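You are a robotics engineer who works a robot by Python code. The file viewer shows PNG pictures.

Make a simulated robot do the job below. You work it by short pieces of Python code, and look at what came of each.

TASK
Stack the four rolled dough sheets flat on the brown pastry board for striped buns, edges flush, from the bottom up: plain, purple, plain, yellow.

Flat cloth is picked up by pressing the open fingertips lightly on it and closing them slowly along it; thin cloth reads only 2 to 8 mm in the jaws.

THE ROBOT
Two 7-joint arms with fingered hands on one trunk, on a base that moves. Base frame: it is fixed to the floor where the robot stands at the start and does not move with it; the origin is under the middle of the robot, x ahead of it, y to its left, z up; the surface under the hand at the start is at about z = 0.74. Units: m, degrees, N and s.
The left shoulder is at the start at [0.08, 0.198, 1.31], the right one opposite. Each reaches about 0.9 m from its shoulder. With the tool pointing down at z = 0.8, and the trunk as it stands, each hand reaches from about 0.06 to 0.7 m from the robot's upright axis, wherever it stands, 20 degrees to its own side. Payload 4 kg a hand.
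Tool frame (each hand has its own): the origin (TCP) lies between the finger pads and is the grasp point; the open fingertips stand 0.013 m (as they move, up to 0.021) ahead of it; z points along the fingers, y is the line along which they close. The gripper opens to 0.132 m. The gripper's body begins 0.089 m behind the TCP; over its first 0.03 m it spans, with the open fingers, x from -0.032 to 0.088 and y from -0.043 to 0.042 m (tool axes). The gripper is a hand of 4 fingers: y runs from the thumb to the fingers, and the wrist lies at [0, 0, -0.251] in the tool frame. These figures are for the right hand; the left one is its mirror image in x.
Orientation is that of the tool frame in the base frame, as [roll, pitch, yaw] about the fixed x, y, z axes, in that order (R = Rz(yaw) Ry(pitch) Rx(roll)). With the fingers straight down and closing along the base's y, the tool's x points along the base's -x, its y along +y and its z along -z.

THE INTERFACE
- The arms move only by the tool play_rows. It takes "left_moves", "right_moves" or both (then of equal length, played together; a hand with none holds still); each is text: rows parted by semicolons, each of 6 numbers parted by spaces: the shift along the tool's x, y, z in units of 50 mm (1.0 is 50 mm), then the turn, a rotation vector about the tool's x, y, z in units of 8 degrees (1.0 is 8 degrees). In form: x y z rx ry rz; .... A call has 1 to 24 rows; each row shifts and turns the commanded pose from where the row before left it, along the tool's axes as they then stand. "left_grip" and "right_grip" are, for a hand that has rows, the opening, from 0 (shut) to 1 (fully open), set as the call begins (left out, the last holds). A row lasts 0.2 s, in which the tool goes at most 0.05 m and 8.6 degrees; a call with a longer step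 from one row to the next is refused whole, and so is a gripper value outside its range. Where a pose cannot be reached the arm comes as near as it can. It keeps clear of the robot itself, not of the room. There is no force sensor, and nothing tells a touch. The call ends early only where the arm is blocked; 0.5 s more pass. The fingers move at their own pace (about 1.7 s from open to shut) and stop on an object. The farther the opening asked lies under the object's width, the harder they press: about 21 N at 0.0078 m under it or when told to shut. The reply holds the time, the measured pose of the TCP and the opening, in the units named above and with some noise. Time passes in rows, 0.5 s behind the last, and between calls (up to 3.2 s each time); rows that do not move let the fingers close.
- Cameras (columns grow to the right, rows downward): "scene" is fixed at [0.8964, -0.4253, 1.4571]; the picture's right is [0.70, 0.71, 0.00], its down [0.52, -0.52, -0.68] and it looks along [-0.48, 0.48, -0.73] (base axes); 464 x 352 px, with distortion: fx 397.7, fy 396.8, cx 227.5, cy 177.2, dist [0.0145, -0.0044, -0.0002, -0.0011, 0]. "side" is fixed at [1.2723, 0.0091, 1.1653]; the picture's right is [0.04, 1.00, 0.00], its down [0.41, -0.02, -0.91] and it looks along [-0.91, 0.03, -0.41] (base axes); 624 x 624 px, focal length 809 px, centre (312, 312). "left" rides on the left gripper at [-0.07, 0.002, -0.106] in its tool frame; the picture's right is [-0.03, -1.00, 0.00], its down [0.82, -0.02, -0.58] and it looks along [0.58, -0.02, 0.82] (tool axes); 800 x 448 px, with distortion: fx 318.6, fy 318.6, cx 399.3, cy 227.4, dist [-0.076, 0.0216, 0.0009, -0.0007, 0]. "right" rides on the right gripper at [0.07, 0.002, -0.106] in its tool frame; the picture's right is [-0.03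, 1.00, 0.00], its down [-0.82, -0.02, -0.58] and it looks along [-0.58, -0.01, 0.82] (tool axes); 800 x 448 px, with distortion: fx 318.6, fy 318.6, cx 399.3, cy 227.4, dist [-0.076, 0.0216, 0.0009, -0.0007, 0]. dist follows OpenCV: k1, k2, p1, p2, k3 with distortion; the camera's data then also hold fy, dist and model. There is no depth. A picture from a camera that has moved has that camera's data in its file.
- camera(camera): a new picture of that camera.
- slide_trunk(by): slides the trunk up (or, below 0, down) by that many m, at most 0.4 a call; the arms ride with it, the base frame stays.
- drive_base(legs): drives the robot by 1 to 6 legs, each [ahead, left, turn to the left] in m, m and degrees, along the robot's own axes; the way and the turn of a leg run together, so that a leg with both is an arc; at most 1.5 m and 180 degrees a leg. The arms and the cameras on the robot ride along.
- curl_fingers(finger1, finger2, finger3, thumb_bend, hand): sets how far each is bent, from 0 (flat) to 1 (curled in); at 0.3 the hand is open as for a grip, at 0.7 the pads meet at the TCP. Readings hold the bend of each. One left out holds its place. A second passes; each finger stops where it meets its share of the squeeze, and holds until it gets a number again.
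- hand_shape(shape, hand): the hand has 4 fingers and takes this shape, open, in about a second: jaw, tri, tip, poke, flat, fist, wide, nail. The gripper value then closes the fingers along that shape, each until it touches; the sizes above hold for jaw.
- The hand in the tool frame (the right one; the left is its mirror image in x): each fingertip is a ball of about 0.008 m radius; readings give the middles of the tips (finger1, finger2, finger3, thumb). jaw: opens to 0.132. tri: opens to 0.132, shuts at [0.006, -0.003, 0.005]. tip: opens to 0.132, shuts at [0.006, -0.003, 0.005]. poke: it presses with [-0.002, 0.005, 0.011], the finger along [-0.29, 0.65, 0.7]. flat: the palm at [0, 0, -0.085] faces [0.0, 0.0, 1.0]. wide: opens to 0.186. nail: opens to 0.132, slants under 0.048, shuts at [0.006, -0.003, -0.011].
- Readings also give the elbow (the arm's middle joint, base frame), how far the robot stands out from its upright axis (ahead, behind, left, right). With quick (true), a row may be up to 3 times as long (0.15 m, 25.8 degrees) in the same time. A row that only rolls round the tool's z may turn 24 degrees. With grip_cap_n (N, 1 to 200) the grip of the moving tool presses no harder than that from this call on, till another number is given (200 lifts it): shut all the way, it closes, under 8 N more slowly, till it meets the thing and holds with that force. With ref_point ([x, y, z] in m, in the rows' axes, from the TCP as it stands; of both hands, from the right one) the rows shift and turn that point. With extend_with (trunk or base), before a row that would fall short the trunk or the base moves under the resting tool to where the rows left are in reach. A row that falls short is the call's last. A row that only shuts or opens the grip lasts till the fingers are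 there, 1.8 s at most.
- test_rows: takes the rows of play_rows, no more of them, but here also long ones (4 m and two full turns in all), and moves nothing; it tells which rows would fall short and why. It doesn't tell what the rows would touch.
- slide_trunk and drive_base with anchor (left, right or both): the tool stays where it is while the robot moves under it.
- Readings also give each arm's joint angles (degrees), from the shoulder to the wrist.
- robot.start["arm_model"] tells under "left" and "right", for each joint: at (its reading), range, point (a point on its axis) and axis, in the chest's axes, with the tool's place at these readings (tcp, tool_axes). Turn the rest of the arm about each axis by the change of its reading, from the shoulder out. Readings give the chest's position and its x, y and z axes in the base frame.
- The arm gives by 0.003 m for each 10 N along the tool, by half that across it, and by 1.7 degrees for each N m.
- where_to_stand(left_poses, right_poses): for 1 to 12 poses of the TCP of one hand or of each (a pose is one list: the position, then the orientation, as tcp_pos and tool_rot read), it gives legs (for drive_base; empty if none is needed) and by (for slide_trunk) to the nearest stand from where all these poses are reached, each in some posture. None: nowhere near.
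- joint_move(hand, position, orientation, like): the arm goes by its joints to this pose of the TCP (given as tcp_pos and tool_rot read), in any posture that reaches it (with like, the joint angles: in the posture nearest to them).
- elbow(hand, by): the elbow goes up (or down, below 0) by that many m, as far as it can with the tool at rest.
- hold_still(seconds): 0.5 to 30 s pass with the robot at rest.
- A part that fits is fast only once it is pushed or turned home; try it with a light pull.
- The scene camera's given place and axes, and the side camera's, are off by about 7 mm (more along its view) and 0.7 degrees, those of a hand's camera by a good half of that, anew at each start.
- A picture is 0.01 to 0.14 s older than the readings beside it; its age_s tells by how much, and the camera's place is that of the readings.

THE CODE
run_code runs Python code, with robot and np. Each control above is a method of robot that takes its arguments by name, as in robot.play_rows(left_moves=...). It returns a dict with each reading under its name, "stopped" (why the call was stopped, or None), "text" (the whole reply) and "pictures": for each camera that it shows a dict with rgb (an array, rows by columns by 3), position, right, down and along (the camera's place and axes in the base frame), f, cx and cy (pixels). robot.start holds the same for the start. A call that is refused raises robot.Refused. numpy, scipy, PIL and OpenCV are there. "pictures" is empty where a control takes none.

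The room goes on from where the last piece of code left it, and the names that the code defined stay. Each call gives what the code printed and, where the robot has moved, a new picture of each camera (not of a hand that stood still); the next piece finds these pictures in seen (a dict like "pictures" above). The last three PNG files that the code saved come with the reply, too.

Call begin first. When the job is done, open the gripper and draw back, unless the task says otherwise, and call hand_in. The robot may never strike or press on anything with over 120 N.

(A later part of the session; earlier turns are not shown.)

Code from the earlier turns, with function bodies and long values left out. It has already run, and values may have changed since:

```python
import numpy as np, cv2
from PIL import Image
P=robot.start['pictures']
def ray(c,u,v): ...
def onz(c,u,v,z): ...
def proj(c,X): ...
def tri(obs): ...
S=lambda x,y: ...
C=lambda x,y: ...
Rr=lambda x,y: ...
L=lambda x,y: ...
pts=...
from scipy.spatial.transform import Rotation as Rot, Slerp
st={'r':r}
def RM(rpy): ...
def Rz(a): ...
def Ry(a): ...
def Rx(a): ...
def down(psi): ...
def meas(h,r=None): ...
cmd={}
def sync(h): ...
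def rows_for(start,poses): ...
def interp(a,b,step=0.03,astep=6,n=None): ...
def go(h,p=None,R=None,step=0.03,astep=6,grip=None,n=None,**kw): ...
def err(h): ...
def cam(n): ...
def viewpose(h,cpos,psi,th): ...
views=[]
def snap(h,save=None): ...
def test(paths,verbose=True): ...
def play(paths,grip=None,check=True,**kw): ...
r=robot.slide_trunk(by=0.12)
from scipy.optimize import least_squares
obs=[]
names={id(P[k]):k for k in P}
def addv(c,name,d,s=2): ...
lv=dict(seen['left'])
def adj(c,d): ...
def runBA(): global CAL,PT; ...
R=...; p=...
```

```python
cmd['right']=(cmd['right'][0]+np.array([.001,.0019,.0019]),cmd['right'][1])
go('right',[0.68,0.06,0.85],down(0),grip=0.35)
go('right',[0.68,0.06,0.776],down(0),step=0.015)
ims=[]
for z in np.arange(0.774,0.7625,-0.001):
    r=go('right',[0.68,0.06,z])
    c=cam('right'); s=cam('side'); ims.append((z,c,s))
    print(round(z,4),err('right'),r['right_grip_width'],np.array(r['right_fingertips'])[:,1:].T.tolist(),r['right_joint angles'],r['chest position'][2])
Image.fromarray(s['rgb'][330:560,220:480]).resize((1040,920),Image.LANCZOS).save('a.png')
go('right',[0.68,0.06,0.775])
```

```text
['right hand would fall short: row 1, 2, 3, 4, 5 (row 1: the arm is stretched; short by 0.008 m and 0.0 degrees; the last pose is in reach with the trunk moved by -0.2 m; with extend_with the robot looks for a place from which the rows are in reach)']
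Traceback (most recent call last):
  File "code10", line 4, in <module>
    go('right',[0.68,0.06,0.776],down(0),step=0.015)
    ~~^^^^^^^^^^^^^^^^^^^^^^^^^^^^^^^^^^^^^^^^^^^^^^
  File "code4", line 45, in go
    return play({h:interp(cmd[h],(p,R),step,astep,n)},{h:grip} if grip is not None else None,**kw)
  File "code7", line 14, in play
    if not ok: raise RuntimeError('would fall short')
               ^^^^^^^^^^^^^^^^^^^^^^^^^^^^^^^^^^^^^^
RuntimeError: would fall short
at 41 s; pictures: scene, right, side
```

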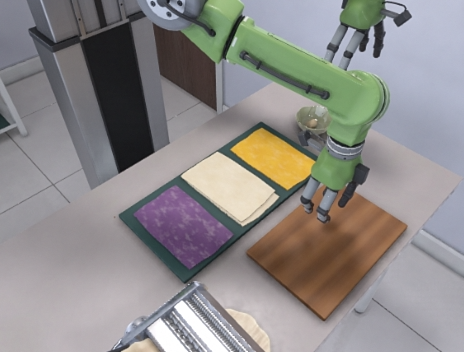

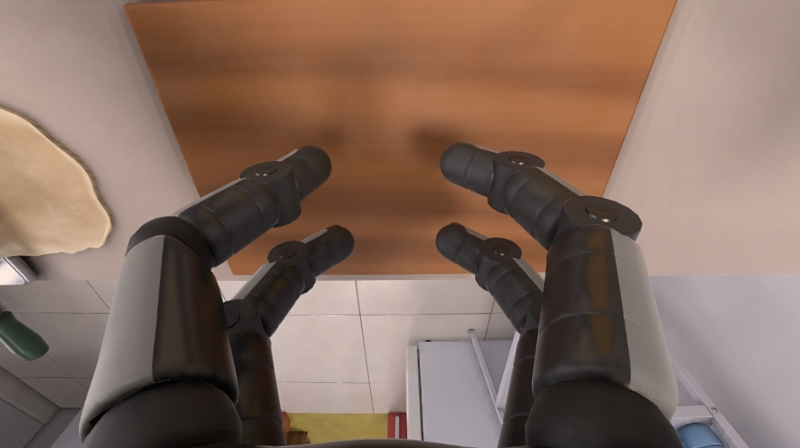

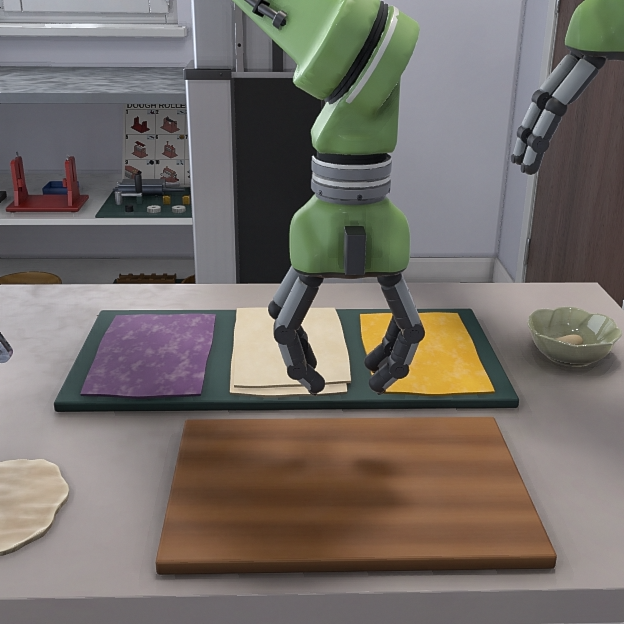

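```python
r=robot.drive_base(legs=[[0.05,0,0]],anchor='both'); st['r']=r; print(r['stopped'],err('left'),err('right'))
r=robot.slide_trunk(by=-0.06,anchor='both'); st['r']=r; print(r['text']); print(err('left'),err('right'))
print(test({'right':interp(cmd['right'],([0.68,0.03,0.762],down(0)),0.015)})[0])
```

```text
None (array([-1.9,  0.4,  1.9]), array([-0.1,  0. , -0.1])) (array([ 0.5, -2.7, -1.9]), array([-0.1, -0.1,  0.4]))
t: 43.8
left_tcp_pos: [0.5308, 0.31, 0.9911]
left_tool_rot: [-179.9, -0.1, 179.9]
left_grip_width: 0.1313
left_shape: jaw
left_bend: [0.3, 0.3, 0.3, 0.3]
left_fingertips: [[-0.0182, 0.0738, 0.0046], [0.018, 0.0738, 0.0051], [0.0178, -0.0743, 0.0051], [-0.0182, -0.075, 0.005]]
left_joint angles: [20.2, -41.4, 81.2, 69.3, 125.8, 140.3, -164.3]
left_elbow: [0.2467, 0.2051, 1.1763]
left hand out of reach, approached as far as the arm can: row 1
right_tcp_pos: [0.681, 0.0574, 0.8478]
right_tool_rot: [-180.0, 0.0, -179.6]
right_grip_width: 0.0457
right_shape: jaw
right_bend: [0.56, 0.56, 0.56, 0.56]
right_fingertips: [[0.0176, 0.0311, 0.0046], [-0.0181, 0.0307, 0.0048], [-0.0182, -0.0311, 0.0042], [0.0179, -0.0307, 0.0053]]
right_joint angles: [-29.3, 31.7, 5.8, 49.0, 147.1, 104.4, 86.1]
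right_elbow: [0.4139, -0.0904, 1.1557]
trunk travel left (down, up): [-0.818, 0.022]
robot x, y, heading: [0.143, -0.0009, 0.0]
stands out: [0.584, 0.275, 0.393, 0.289]
chest position: [0.1465, 0.001, 1.4096]
chest axes: [[1.0, -0.0013, -0.0021], [0.0013, 1.0, -0.0009], [0.0021, 0.0009, 1.0]]
(array([0.8, 0. , 1.1]), array([-0.1,  0.1, -0.1])) (array([ 1. , -2.6, -2.2]), array([-0. , -0. ,  0.4]))
True
at 44 s; pictures: scene, side
```

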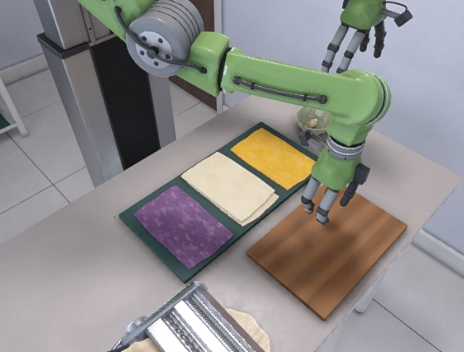

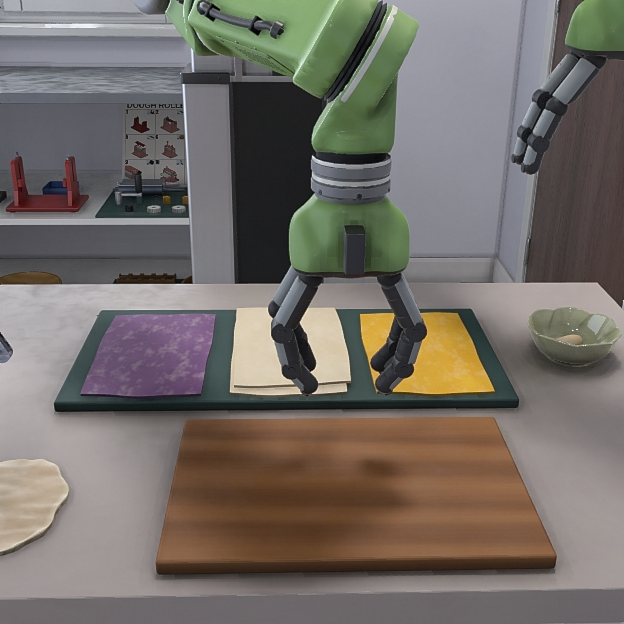

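```python
r=robot.slide_trunk(by=-0.04,anchor='right'); st['r']=r; print(r['chest position'],r['stopped']); sync('left')
es=[]
for i in range(4):
    st['r']=robot.hold_still(seconds=0.5); es.append(meas('right')[0]); print(err('right'))
cmd['right']=(np.mean(es,0),meas('right')[1])
go('right',[0.68,0.03,0.776],down(0),step=0.015)
ims=[]
for z in np.arange(0.774,0.7625,-0.001):
    r=go('right',[0.68,0.03,z])
    c=cam('right'); s=cam('side'); ims.append((z,c,s))
    print(round(z,4),err('right'),r['right_grip_width'],np.array(r['right_fingertips'])[:,1:].T.tolist(),r['right_joint angles'],r['chest position'][2])
Image.fromarray(s['rgb'][330:560,200:460]).resize((1040,920),Image.LANCZOS).save('a.png')
go('right',[0.68,0.03,0.775])
```

```text
[0.146, 0.0007, 1.371] None
(array([ 0.9, -3.5, -1.4]), array([-0.1, -0. ,  0.3]))
(array([ 0.8, -3.5, -1.5]), array([-0.1, -0. ,  0.3]))
(array([ 0.8, -3.5, -1.5]), array([-0.1, -0. ,  0.3]))
(array([ 0.8, -3.5, -1.5]), array([-0.1, -0. ,  0.3]))
0.774 (array([-0.1,  0.4, -1.5]), array([-0.1, -0. ,  0.3])) 0.0457 [[0.0311, 0.0307, -0.0311, -0.0307], [0.0046, 0.0048, 0.0042, 0.0053]] [-26.7, 32.8, 0.6, 47.4, 150.5, 96.8, 87.0] 1.371
0.773 (array([ 0. ,  1.3, -1.7]), array([-0.1, -0. ,  0.3])) 0.0457 [[0.0311, 0.0307, -0.0311, -0.0307], [0.0046, 0.0048, 0.0042, 0.0053]] [-26.7, 33.0, 0.5, 47.1, 150.7, 96.5, 87.2] 1.371
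0.772 (array([-0.2,  1.4, -0.6]), array([-0.1, -0. ,  0.3])) 0.0457 [[0.0311, 0.0307, -0.0311, -0.0307], [0.0046, 0.0048, 0.0042, 0.0053]] [-26.7, 32.9, 0.4, 47.1, 150.7, 96.4, 87.2] 1.371
0.771 (array([ 0.8,  0.3, -0.4]), array([-0.1, -0. ,  0.3])) 0.0457 [[0.0311, 0.0307, -0.0311, -0.0307], [0.0046, 0.0048, 0.0042, 0.0053]] [-26.7, 33.1, 0.3, 46.8, 150.9, 96.0, 87.3] 1.371
0.77 (array([0.9, 0.4, 0.6]), array([-0. , -0. ,  0.3])) 0.0457 [[0.0311, 0.0307, -0.0311, -0.0307], [0.0046, 0.0048, 0.0042, 0.0053]] [-26.7, 33.1, 0.3, 46.8, 150.9, 96.0, 87.3] 1.371
0.769 (array([-0.6,  1.7,  0.2]), array([ 0. , -0.1,  0.3])) 0.0461 [[0.0311, 0.0307, -0.0311, -0.0307], [0.0046, 0.0048, 0.0042, 0.0053]] [-26.7, 33.3, 0.0, 46.5, 151.1, 95.4, 87.6] 1.371
0.768 (array([-0.1,  1.9,  1. ]), array([ 0. , -0.1,  0.3])) 0.0462 [[0.0311, 0.0307, -0.0311, -0.0307], [0.0046, 0.0048, 0.0042, 0.0053]] [-26.7, 33.7, -0.2, 46.1, 151.3, 95.0, 87.7] 1.3707
0.767 (array([-0.1,  1.8,  2. ]), array([ 0. , -0.1,  0.3])) 0.0463 [[0.0311, 0.0307, -0.0311, -0.0307], [0.0046, 0.0048, 0.0042, 0.0053]] [-26.7, 33.7, -0.2, 46.1, 151.3, 95.1, 87.7] 1.3706
0.766 (array([-0.6,  0.3,  2.1]), array([ 0. , -0.1,  0.3])) 0.0464 [[0.0311, 0.0307, -0.0311, -0.0307], [0.0046, 0.0048, 0.0042, 0.0053]] [-26.7, 34.0, -0.4, 45.7, 151.4, 94.7, 87.9] 1.3707
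0.765 (array([-0.1,  0.6,  3. ]), array([ 0. , -0.1,  0.3])) 0.0463 [[0.0311, 0.0307, -0.0311, -0.0307], [0.0046, 0.0048, 0.0042, 0.0053]] [-26.6, 34.4, -0.5, 45.2, 151.6, 94.4, 88.0] 1.3713
0.764 (array([1.1, 1.2, 3.9]), array([ 0.3, -0.2,  0.3])) 0.0458 [[0.0298, 0.0307, -0.0311, -0.0307], [0.0056, 0.0048, 0.0042, 0.0053]] [-26.5, 34.6, -0.7, 45.0, 152.0, 94.0, 88.0] 1.3714
0.763 (array([1.2, 1.1, 5. ]), array([ 0.2, -0.3,  0.3])) 0.0458 [[0.032, 0.0307, -0.0311, -0.0307], [0.0046, 0.0048, 0.0042, 0.0053]] [-26.6, 34.7, -0.8, 44.9, 151.9, 93.9, 88.2] 1.372
at 56 s; pictures: scene, right, left, side, a.png
```

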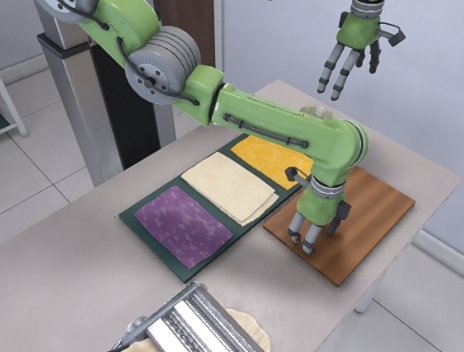

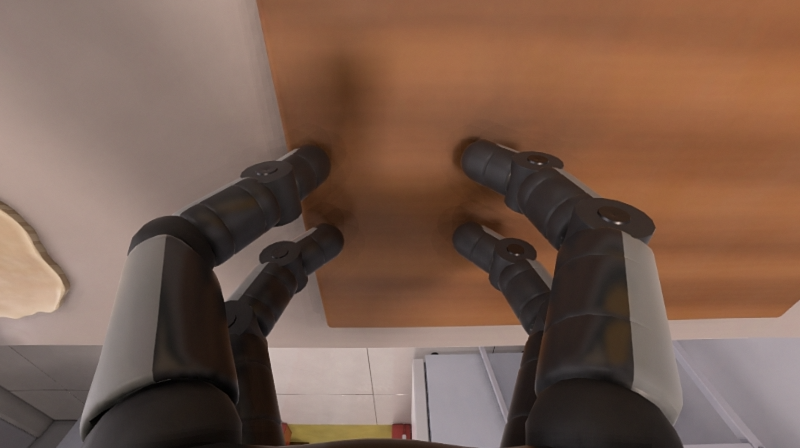

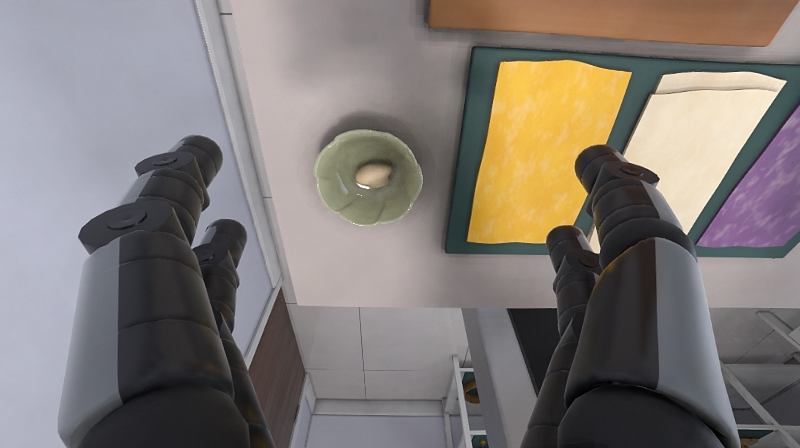

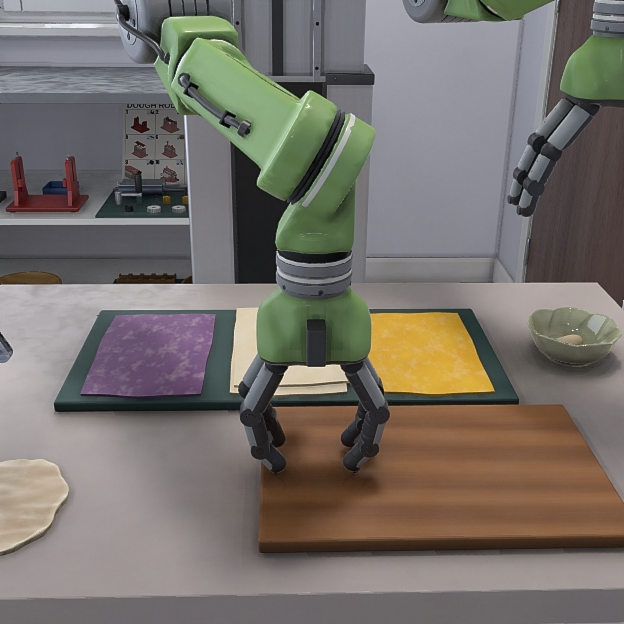

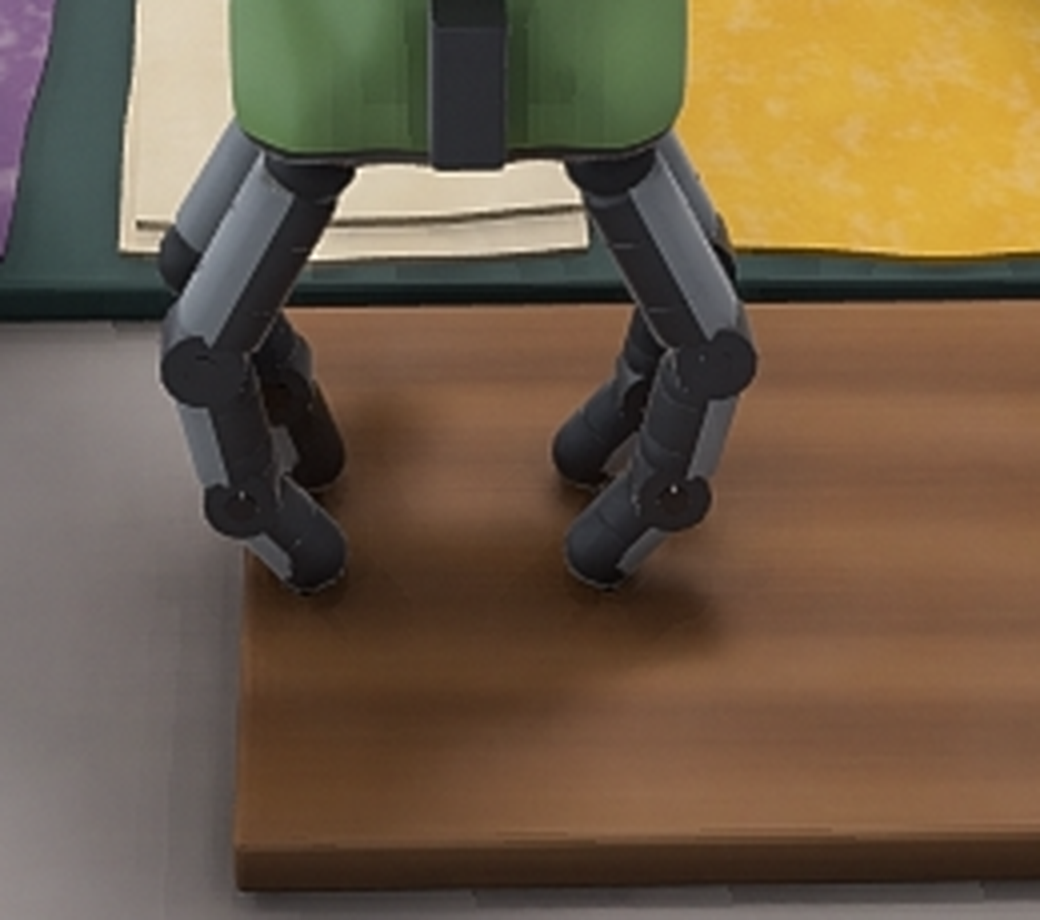

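```python
tiles=[cv2.putText(np.ascontiguousarray(s['rgb'][330:600,130:624]).copy(),'%.3f'%z,(5,25),0,0.8,(255,0,0),2) for z,c,s in ims]
Image.fromarray(np.vstack([np.hstack(tiles[i:i+3]) for i in range(0,12,3)])).save('a.png')
tiles=[cv2.putText(np.ascontiguousarray(c['rgb'][60:350,150:650]).copy(),'%.3f'%z,(5,25),0,0.8,(255,0,0),2) for z,c,s in ims]
Image.fromarray(np.vstack([np.hstack(tiles[i:i+3]) for i in range(0,12,3)])).save('b.png')
print(st['r']['text'])
```

```text
t: 56.2
left_tcp_pos: [0.5297, 0.3101, 0.9505]
left_tool_rot: [-179.9, -0.1, 180.0]
left_grip_width: 0.1313
left_shape: jaw
left_bend: [0.3, 0.3, 0.3, 0.3]
left_fingertips: [[-0.0182, 0.0738, 0.0046], [0.018, 0.0738, 0.0051], [0.0178, -0.0743, 0.0051], [-0.0182, -0.075, 0.005]]
left_joint angles: [20.3, -40.8, 80.0, 70.2, 125.5, 140.9, -164.8]
left_elbow: [0.2469, 0.2065, 1.1369]
right_tcp_pos: [0.6811, 0.0309, 0.7743]
right_tool_rot: [180.0, 0.0, -179.8]
right_grip_width: 0.0464
right_shape: jaw
right_bend: [0.54, 0.55, 0.56, 0.56]
right_fingertips: [[0.0188, 0.0343, 0.0059], [-0.0179, 0.0329, 0.0056], [-0.0185, -0.0311, 0.0065], [0.0179, -0.0307, 0.0053]]
right_joint angles: [-26.6, 32.6, 0.9, 47.6, 150.4, 97.1, 86.8]
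right_elbow: [0.4141, -0.1019, 1.1112]
right joints allow a turn about the tool's z of: [80.0, -260.0]
trunk travel left (down, up): [-0.778, 0.062]
robot x, y, heading: [0.1432, -0.0009, 0.0]
stands out: [0.581, 0.275, 0.394, 0.287]
chest position: [0.1474, 0.0019, 1.3712]
chest axes: [[1.0, -0.0011, -0.0026], [0.0011, 1.0, -0.001], [0.0026, 0.001, 1.0]]
at 56 s; pictures: a.png, b.png
```

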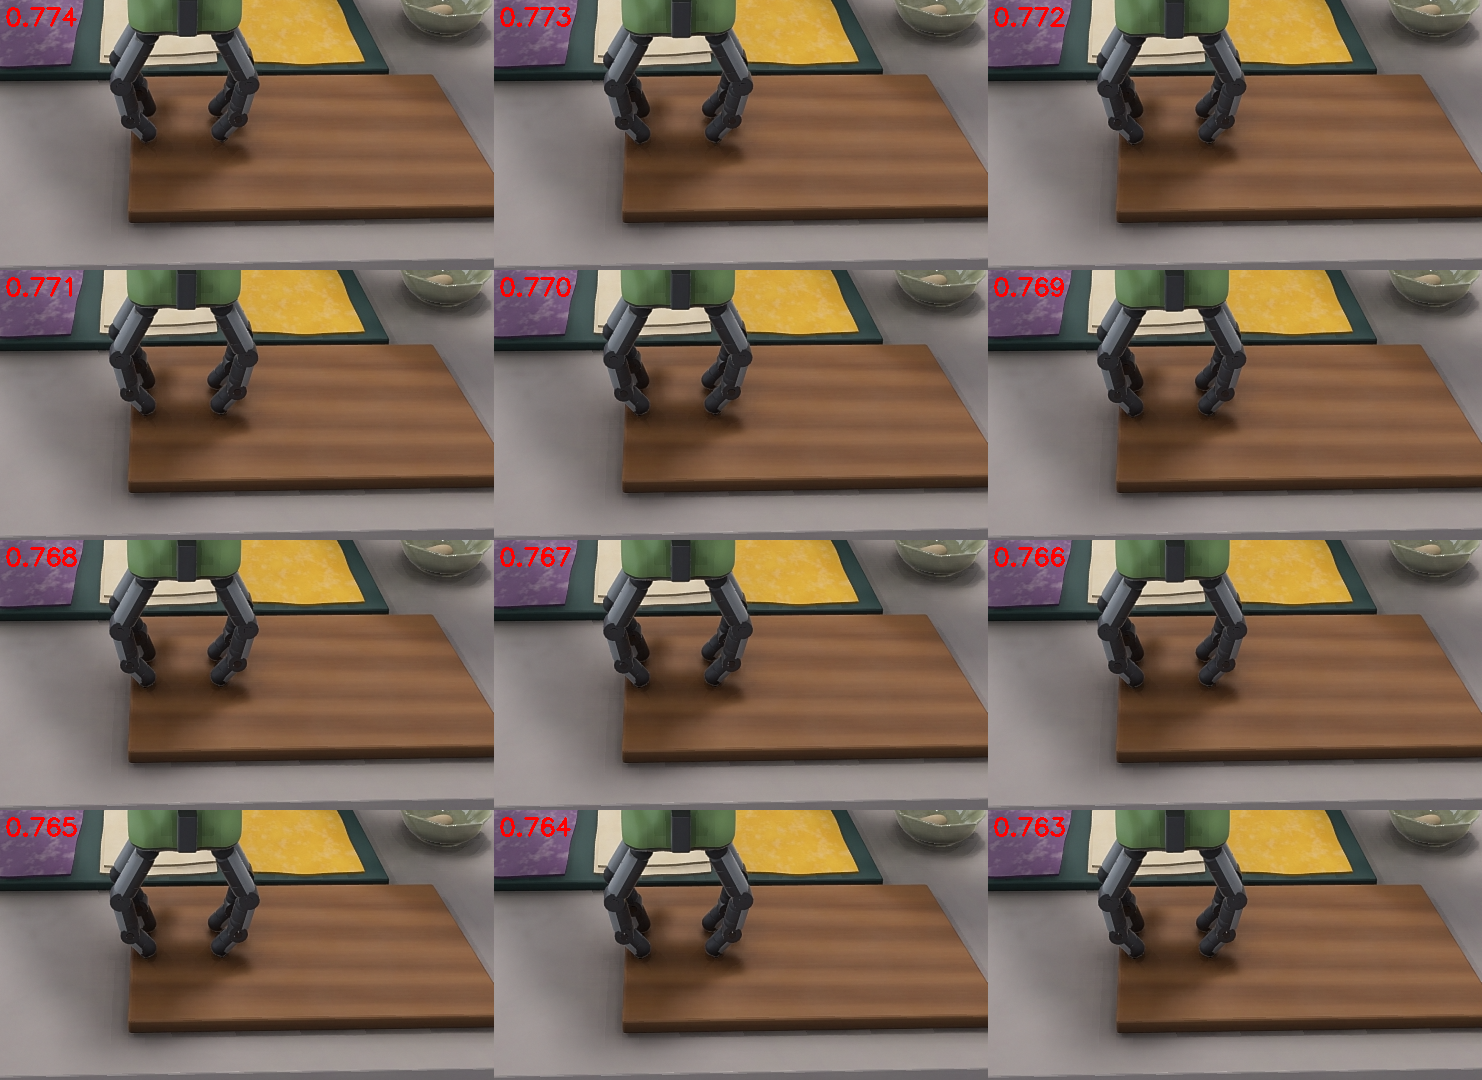

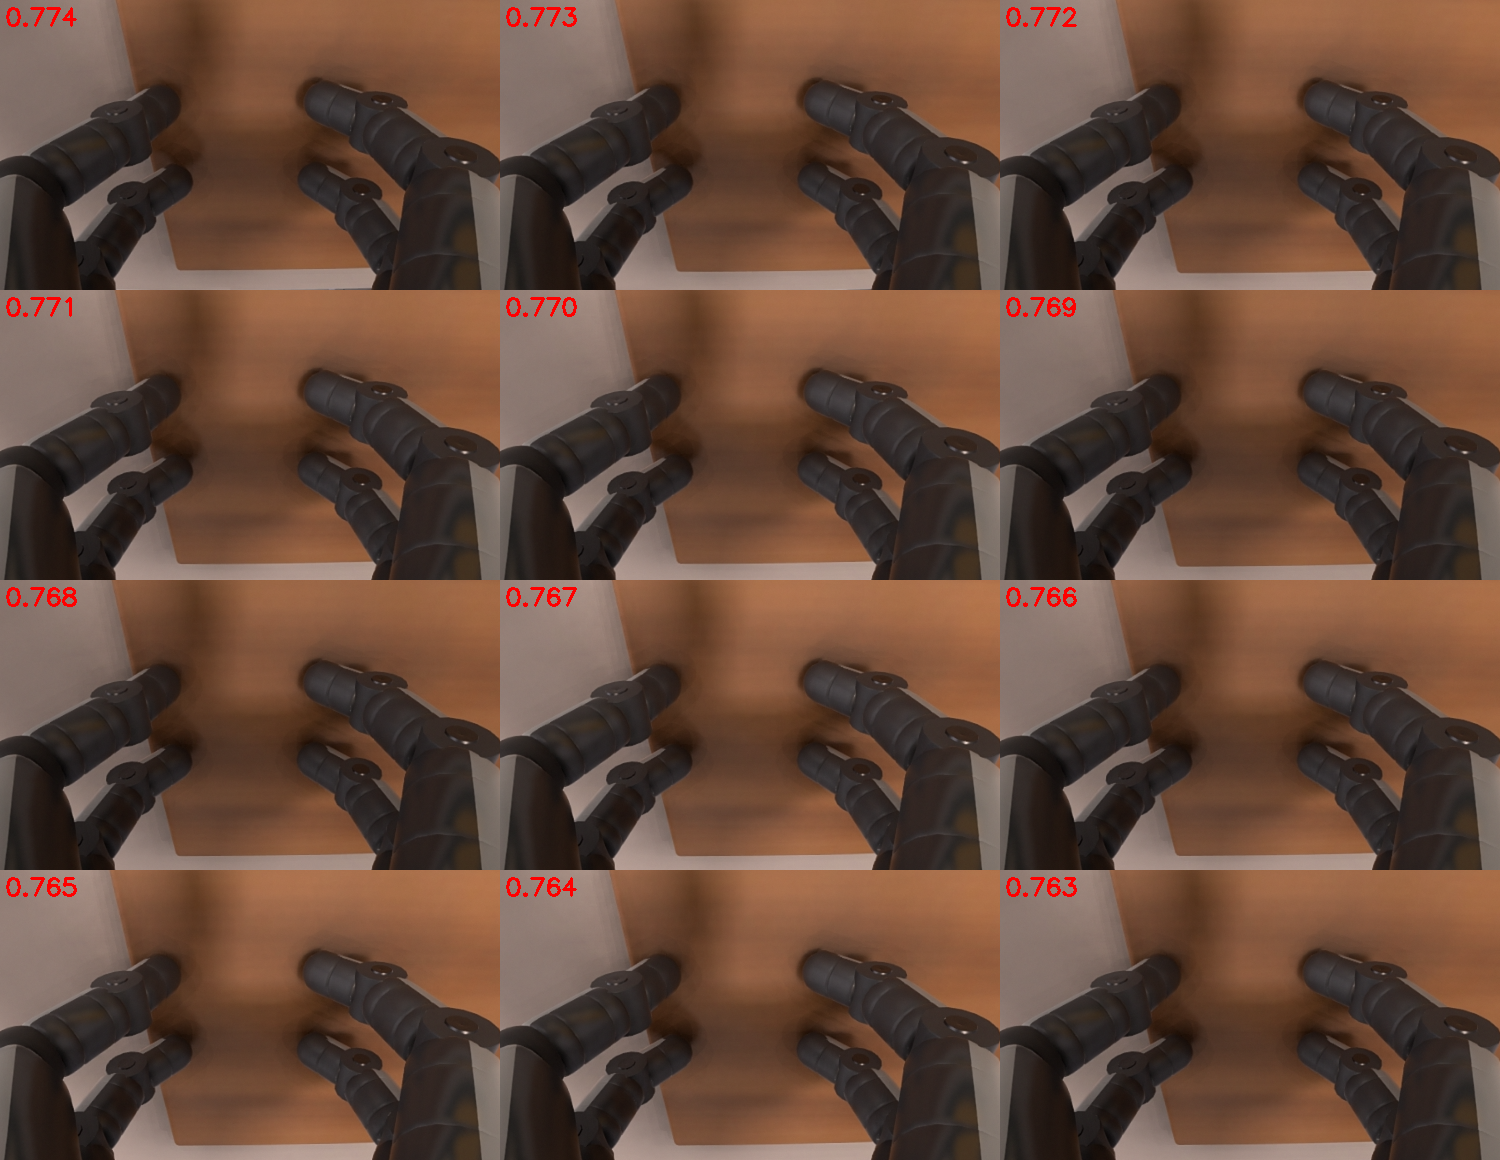

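```python
cmd['right']=(cmd['right'][0]+np.array([0.0002,.0009,-.001]),Rz(0.3)@cmd['right'][1])
go('right',[0.66,0.04,0.86],down(0),grip=1)
p,R=viewpose('right',[0.57,0.09,1.04],0,10)
go('right',p,R); c=snap('right','a.png')
DZ=0.0018
def cal(c,name):
    o=adj(c,CAL[name]); o['position']=o['position']+np.array([0,0,DZ]); return o
def ortho(c,name,z,xr,yr,s=3000):
    # top view: up = +x (away from robot), left = +y
    xs=np.arange(xr[1],xr[0],-1/s); ys=np.arange(yr[1],yr[0],-1/s)
    X,Y=np.meshgrid(xs,ys,indexing='ij')
    cc=cal(c,name)
    Q=np.stack([X,Y,np.full_like(X,z)],-1)-cc['position']
    a=Q@cc['right'];b=Q@cc['down'];d=Q@cc['along']; a=a/d;b=b/d
    k=np.array(cc.get('dist',np.zeros(5))); r2=a*a+b*b; f=1+k[0]*r2+k[1]*r2*r2
    a2=a*f+2*k[2]*a*b+k[3]*(r2+2*a*a); b2=b*f+k[2]*(r2+2*b*b)+2*k[3]*a*b
    u=a2*cc['f']+cc['cx']; v=b2*cc.get('fy',cc['f'])+cc['cy']
    im=cv2.remap(np.ascontiguousarray(c['rgb']),u.astype(np.float32),v.astype(np.float32),cv2.INTER_CUBIC)
    return im
def grid(im,xr,yr,s=3000,step=0.05):
    im=im.copy()
    for x in np.arange(np.ceil(xr[0]/step)*step,xr[1],step):
        r_=int(round((xr[1]-x)*s)); cv2.line(im,(0,r_),(im.shape[1],r_),(0,120,255),1); cv2.putText(im,'x%.2f'%x,(2,r_-3),0,0.5,(0,0,255),1)
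    for y in np.arange(np.ceil(yr[0]/step)*step,yr[1],step):
        c_=int(round((yr[1]-y)*s)); cv2.line(im,(c_,0),(c_,im.shape[0]),(0,120,255),1); cv2.putText(im,'y%.2f'%y,(c_+2,14),0,0.5,(0,0,255),1)
    return im
xr,yr=(0.32,0.84),(-0.25,0.40)
Image.fromarray(grid(ortho(cam('side'),'side',0.7555,xr,yr,2000),xr,yr,2000)).save('b.png')
Image.fromarray(grid(ortho(c,'right',0.7555,xr,yr,2000),xr,yr,2000)).save('a.png')
```

```text
3 right [0.6205 0.088  0.9235] (array([1.2, 1.3, 0.7]), array([ 0.2 , -0.  , -0.33]))
at 59 s; pictures: scene, right, side, b.png, a.png
```

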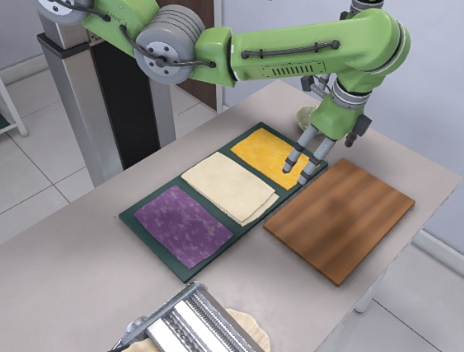

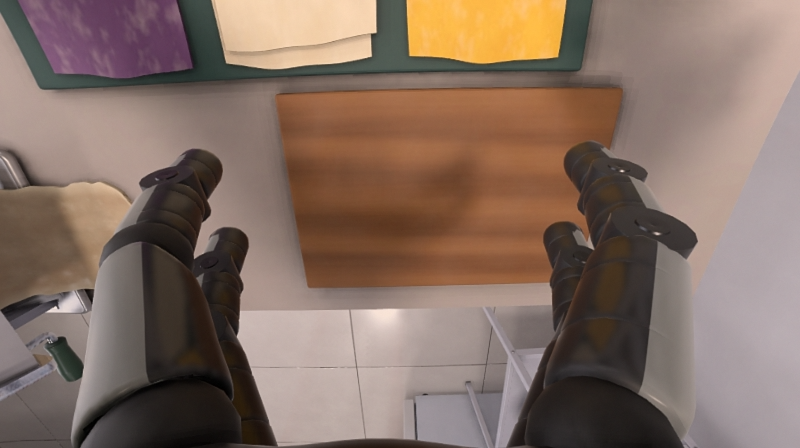

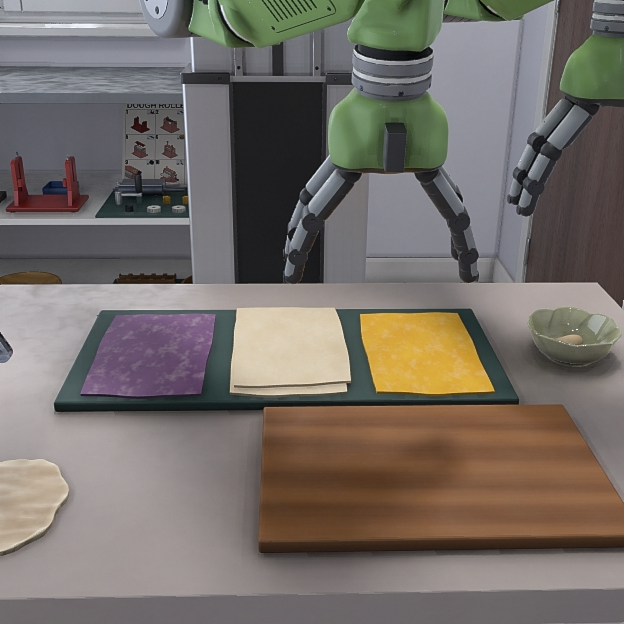

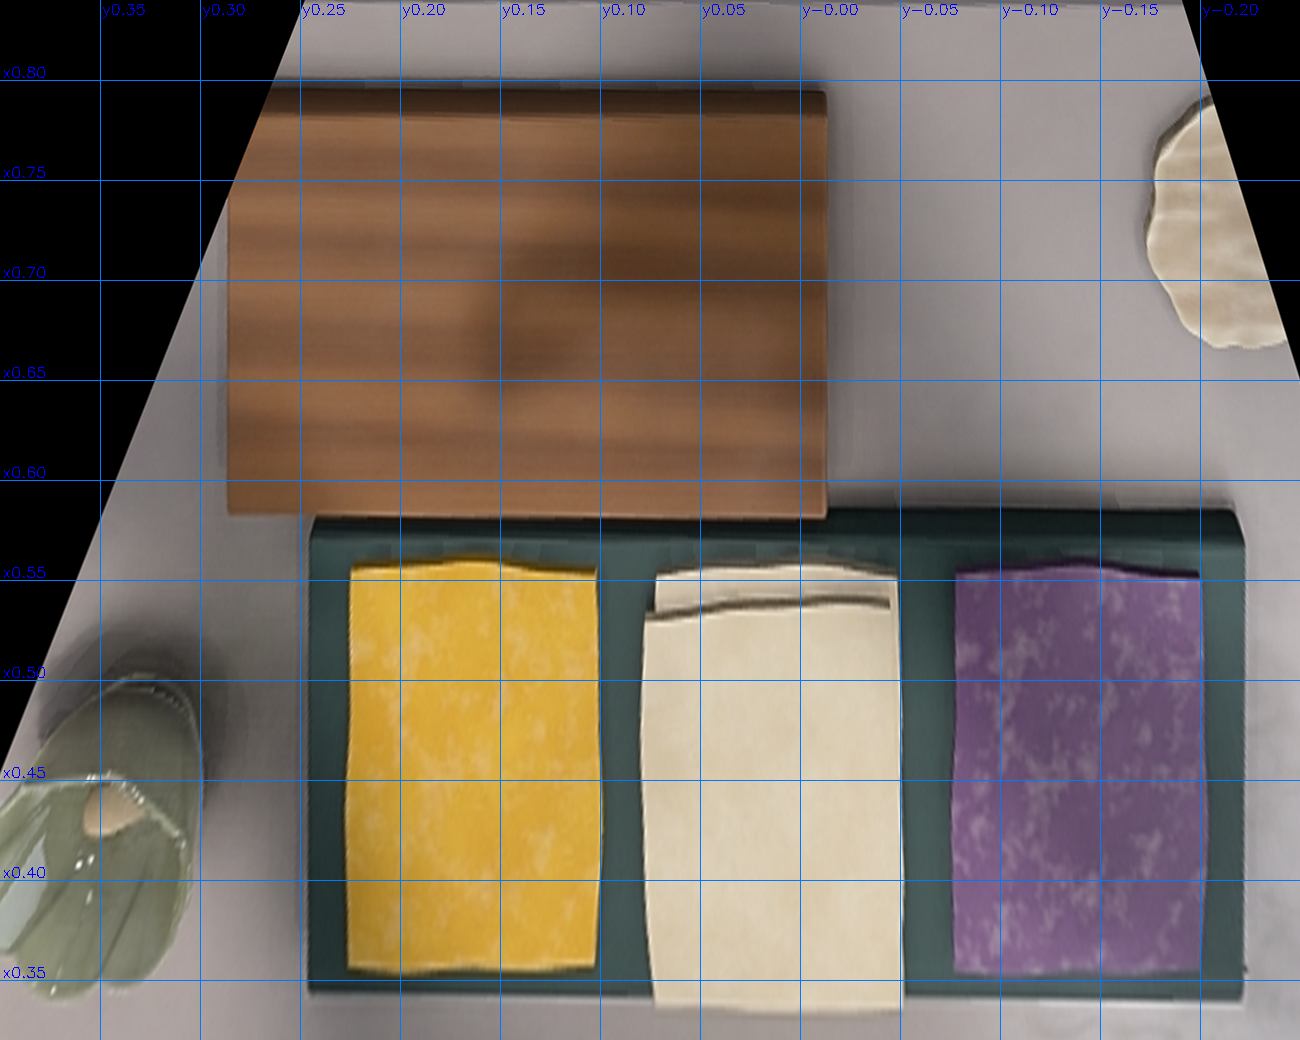

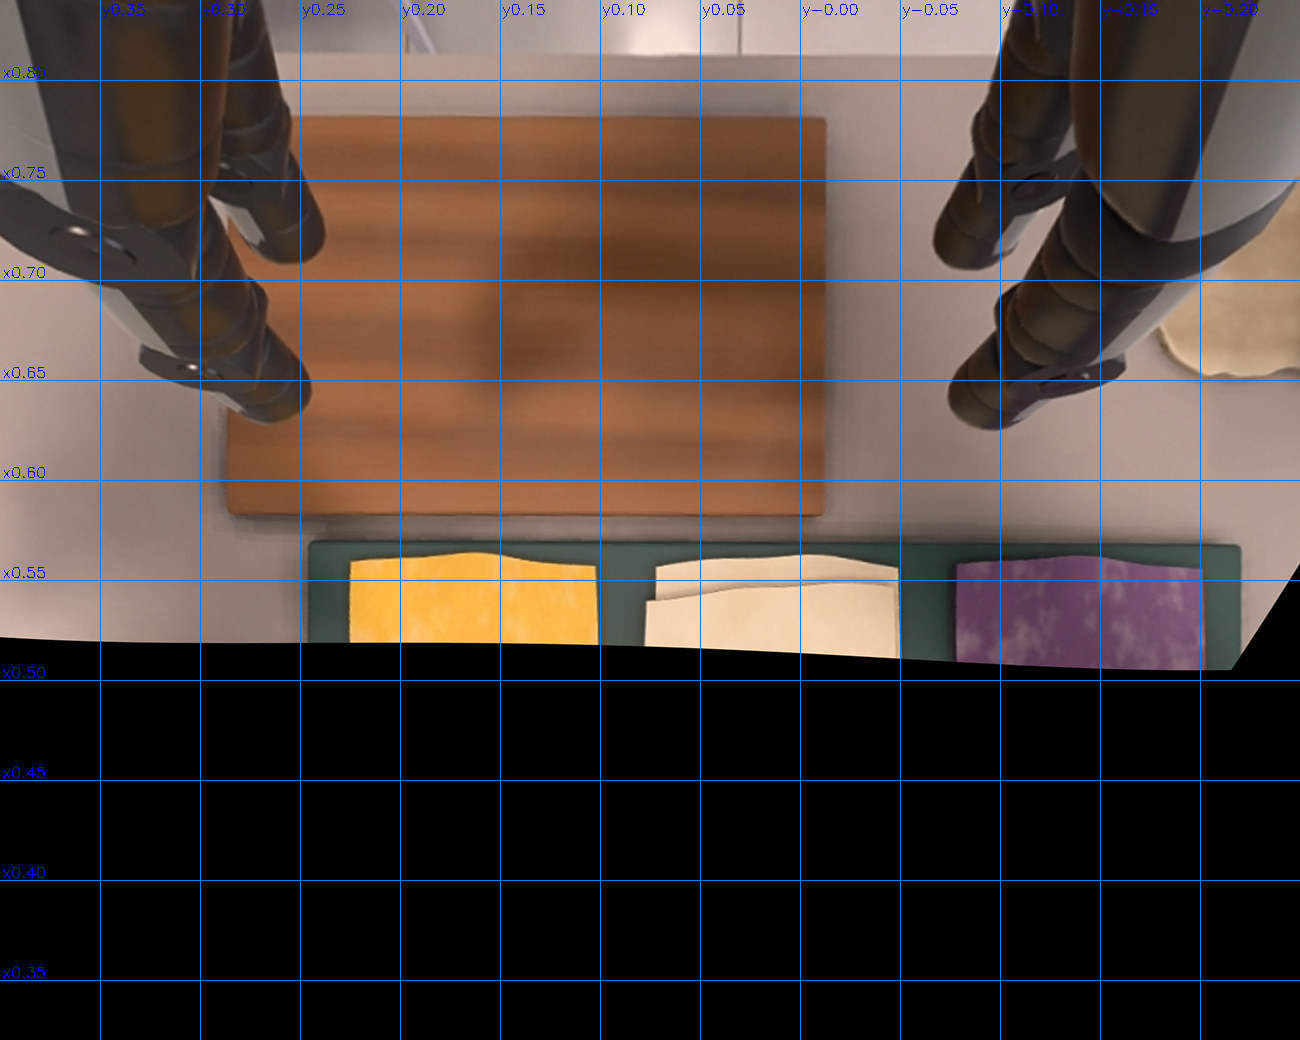

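```python
def gray(c): return cv2.cvtColor(np.ascontiguousarray(c['rgb']),cv2.COLOR_RGB2GRAY).astype(np.float32)
def track(g0,g1,u,v,w=26,guess=(0,0)):
    u,v=int(u),int(v); T=g0[v-w:v+w,u-w:u+w]
    M=np.array([[1,0,u-w+guess[0]],[0,1,v-w+guess[1]]],np.float32)
    _,M=cv2.findTransformECC(T,g1,M,cv2.MOTION_TRANSLATION,(3,60,1e-5),None,3)
    return M[0,2]-(u-w),M[1,2]-(v-w)
def probe(h,zs,stop=None):
    p,R=cmd[h]; s0=cam('side'); cs=cal(s0,'side'); g0=gray(s0)
    X=p+R@np.array([0,0,-0.15]); u,v=proj(cs,X)[0]; k=(proj(cs,X-[0,0,.001])[0][1]-v)
    z0=p[2]; out=[]; gs=(0,0)
    for z in zs:
        r=go(h,[p[0],p[1],z],check=False)
        gs=track(g0,gray(cam('side')),u,v,guess=gs)
        lag=(z0-z)*1000-gs[1]/k
        out.append((z,lag)); print('z %.4f lag %.2f side %.2f'%(z,lag,gs[0]),err(h)[0],r[h+'_grip_width'])
        if stop is not None and lag>stop: break
    return out
go('right',[0.522,-0.137,0.86],down(90),grip=0.35)
go('right',[0.522,-0.137,0.782],step=0.02)
go('right',[0.522,-0.137,0.778])
print(st['r']['right_joint angles'])
o=probe('right',np.arange(0.777,0.766,-0.001),stop=1.0)
Image.fromarray(cam('right')['rgb'][40:330,180:620]).resize((1320,870),Image.LANCZOS).save('a.png')
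```

```text
[-11.7, -24.1, 34.6, 80.2, 144.3, 110.5, -23.5]
z 0.7770 lag -0.40 side 0.56 [-1.2  1.5  0.5] 0.0463
z 0.7760 lag -0.06 side -0.06 [-0.4 -0.2  1.6] 0.0463
z 0.7750 lag 0.01 side -0.46 [-0.1  0.9  0.4] 0.0463
z 0.7740 lag -0.09 side -0.26 [-0.8  1.1  1.1] 0.0463
z 0.7730 lag 0.35 side -0.76 [-1.8  0.9  1.4] 0.0463
z 0.7720 lag 0.01 side 0.53 [-1.7  0.8  0.6] 0.0463
z 0.7710 lag -0.27 side 0.98 [-2.1  1.2 -0.1] 0.0463
z 0.7700 lag -0.17 side 0.71 [-2.   0.9 -0.2] 0.0463
z 0.7690 lag -0.51 side 1.28 [-1.4  1.9  0.4] 0.0463
z 0.7680 lag 0.34 side 0.93 [-1.3  1.6  1.2] 0.0463
z 0.7670 lag 1.00 side 0.84 [-1.   1.7  1.9] 0.0465
z 0.7660 lag 1.69 side 0.80 [-1.3  1.9  1.5] 0.0466
at 72 s; pictures: scene, right, side, a.png
```

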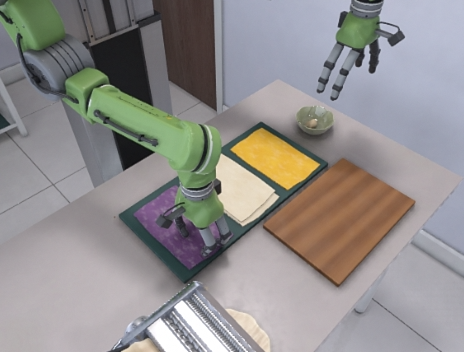

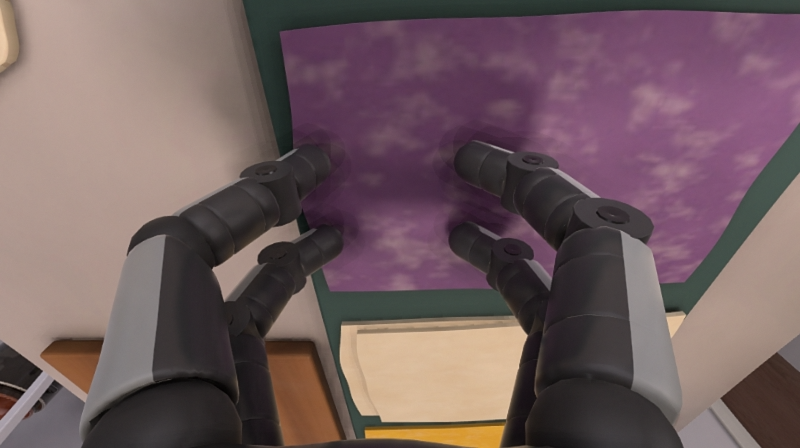

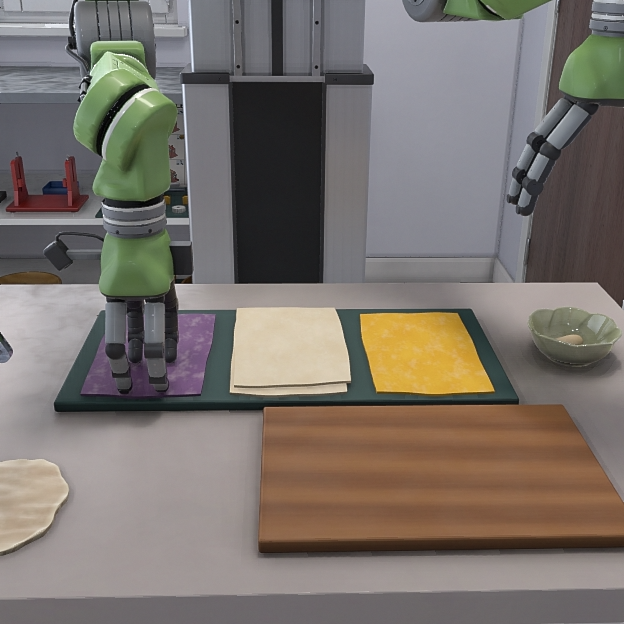

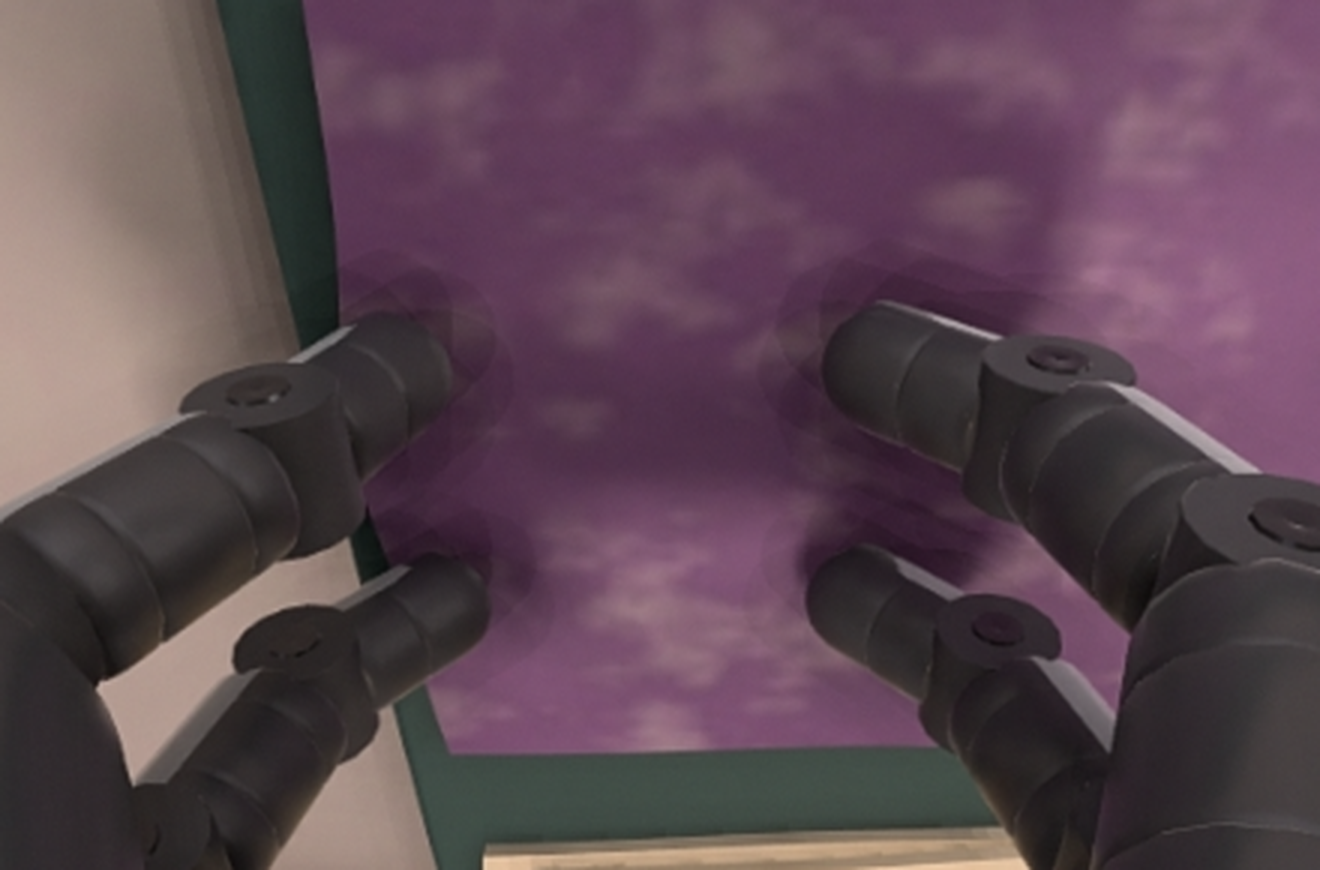

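```python
def sheet(tiles,nc,name,scale=1):
    tiles=list(tiles)
    while len(tiles)%nc: tiles.append(np.zeros_like(tiles[0]))
    im=np.vstack([np.hstack(tiles[i:i+nc]) for i in range(0,len(tiles),nc)])
    if scale!=1: im=cv2.resize(im,None,fx=scale,fy=scale,interpolation=cv2.INTER_CUBIC)
    Image.fromarray(im).save(name)
def lab(im,t): return cv2.putText(np.ascontiguousarray(im).copy(),str(t),(5,20),0,0.6,(255,0,0),2)
go('right',[0.522,-0.137,0.767],check=False)
T1=[];T2=[]
for g in [0.29,0.23,0.17,0.11,0.05,0.0]:
    r=go('right',grip=g,n=2,check=False,grip_cap_n=5)
    print(g,r['right_grip_width'],err('right')[0],np.array(r['right_fingertips'])[:,1].tolist())
    T1.append(lab(cam('right')['rgb'][0:330,180:680],g)); T2.append(lab(cam('side')['rgb'][290:420,50:250],g))
sheet(T1,3,'a.png'); sheet(T2,3,'b.png',2.5)
```

```text
0.29 0.037 [-0.9  0.   0.9] [0.0262, 0.0241, -0.0266, -0.0256]
0.23 0.0246 [-1.5  0.2 -0.5] [0.0163, 0.0165, -0.0182, -0.0185]
0.17 0.0186 [-1.9  0.2 -0.3] [0.0143, 0.0128, -0.0168, -0.0165]
0.11 0.0123 [-1.2  0.1  0.8] [0.0114, 0.0119, -0.0124, -0.0138]
0.05 0.0089 [-1.6  0.8 -0.4] [0.0075, 0.0073, -0.0078, -0.0108]
0.0 0.006 [-2.2 -0.1  0.1] [0.0048, 0.0064, -0.0057, -0.0086]
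at 78 s; pictures: scene, right, side, a.png, b.png
```

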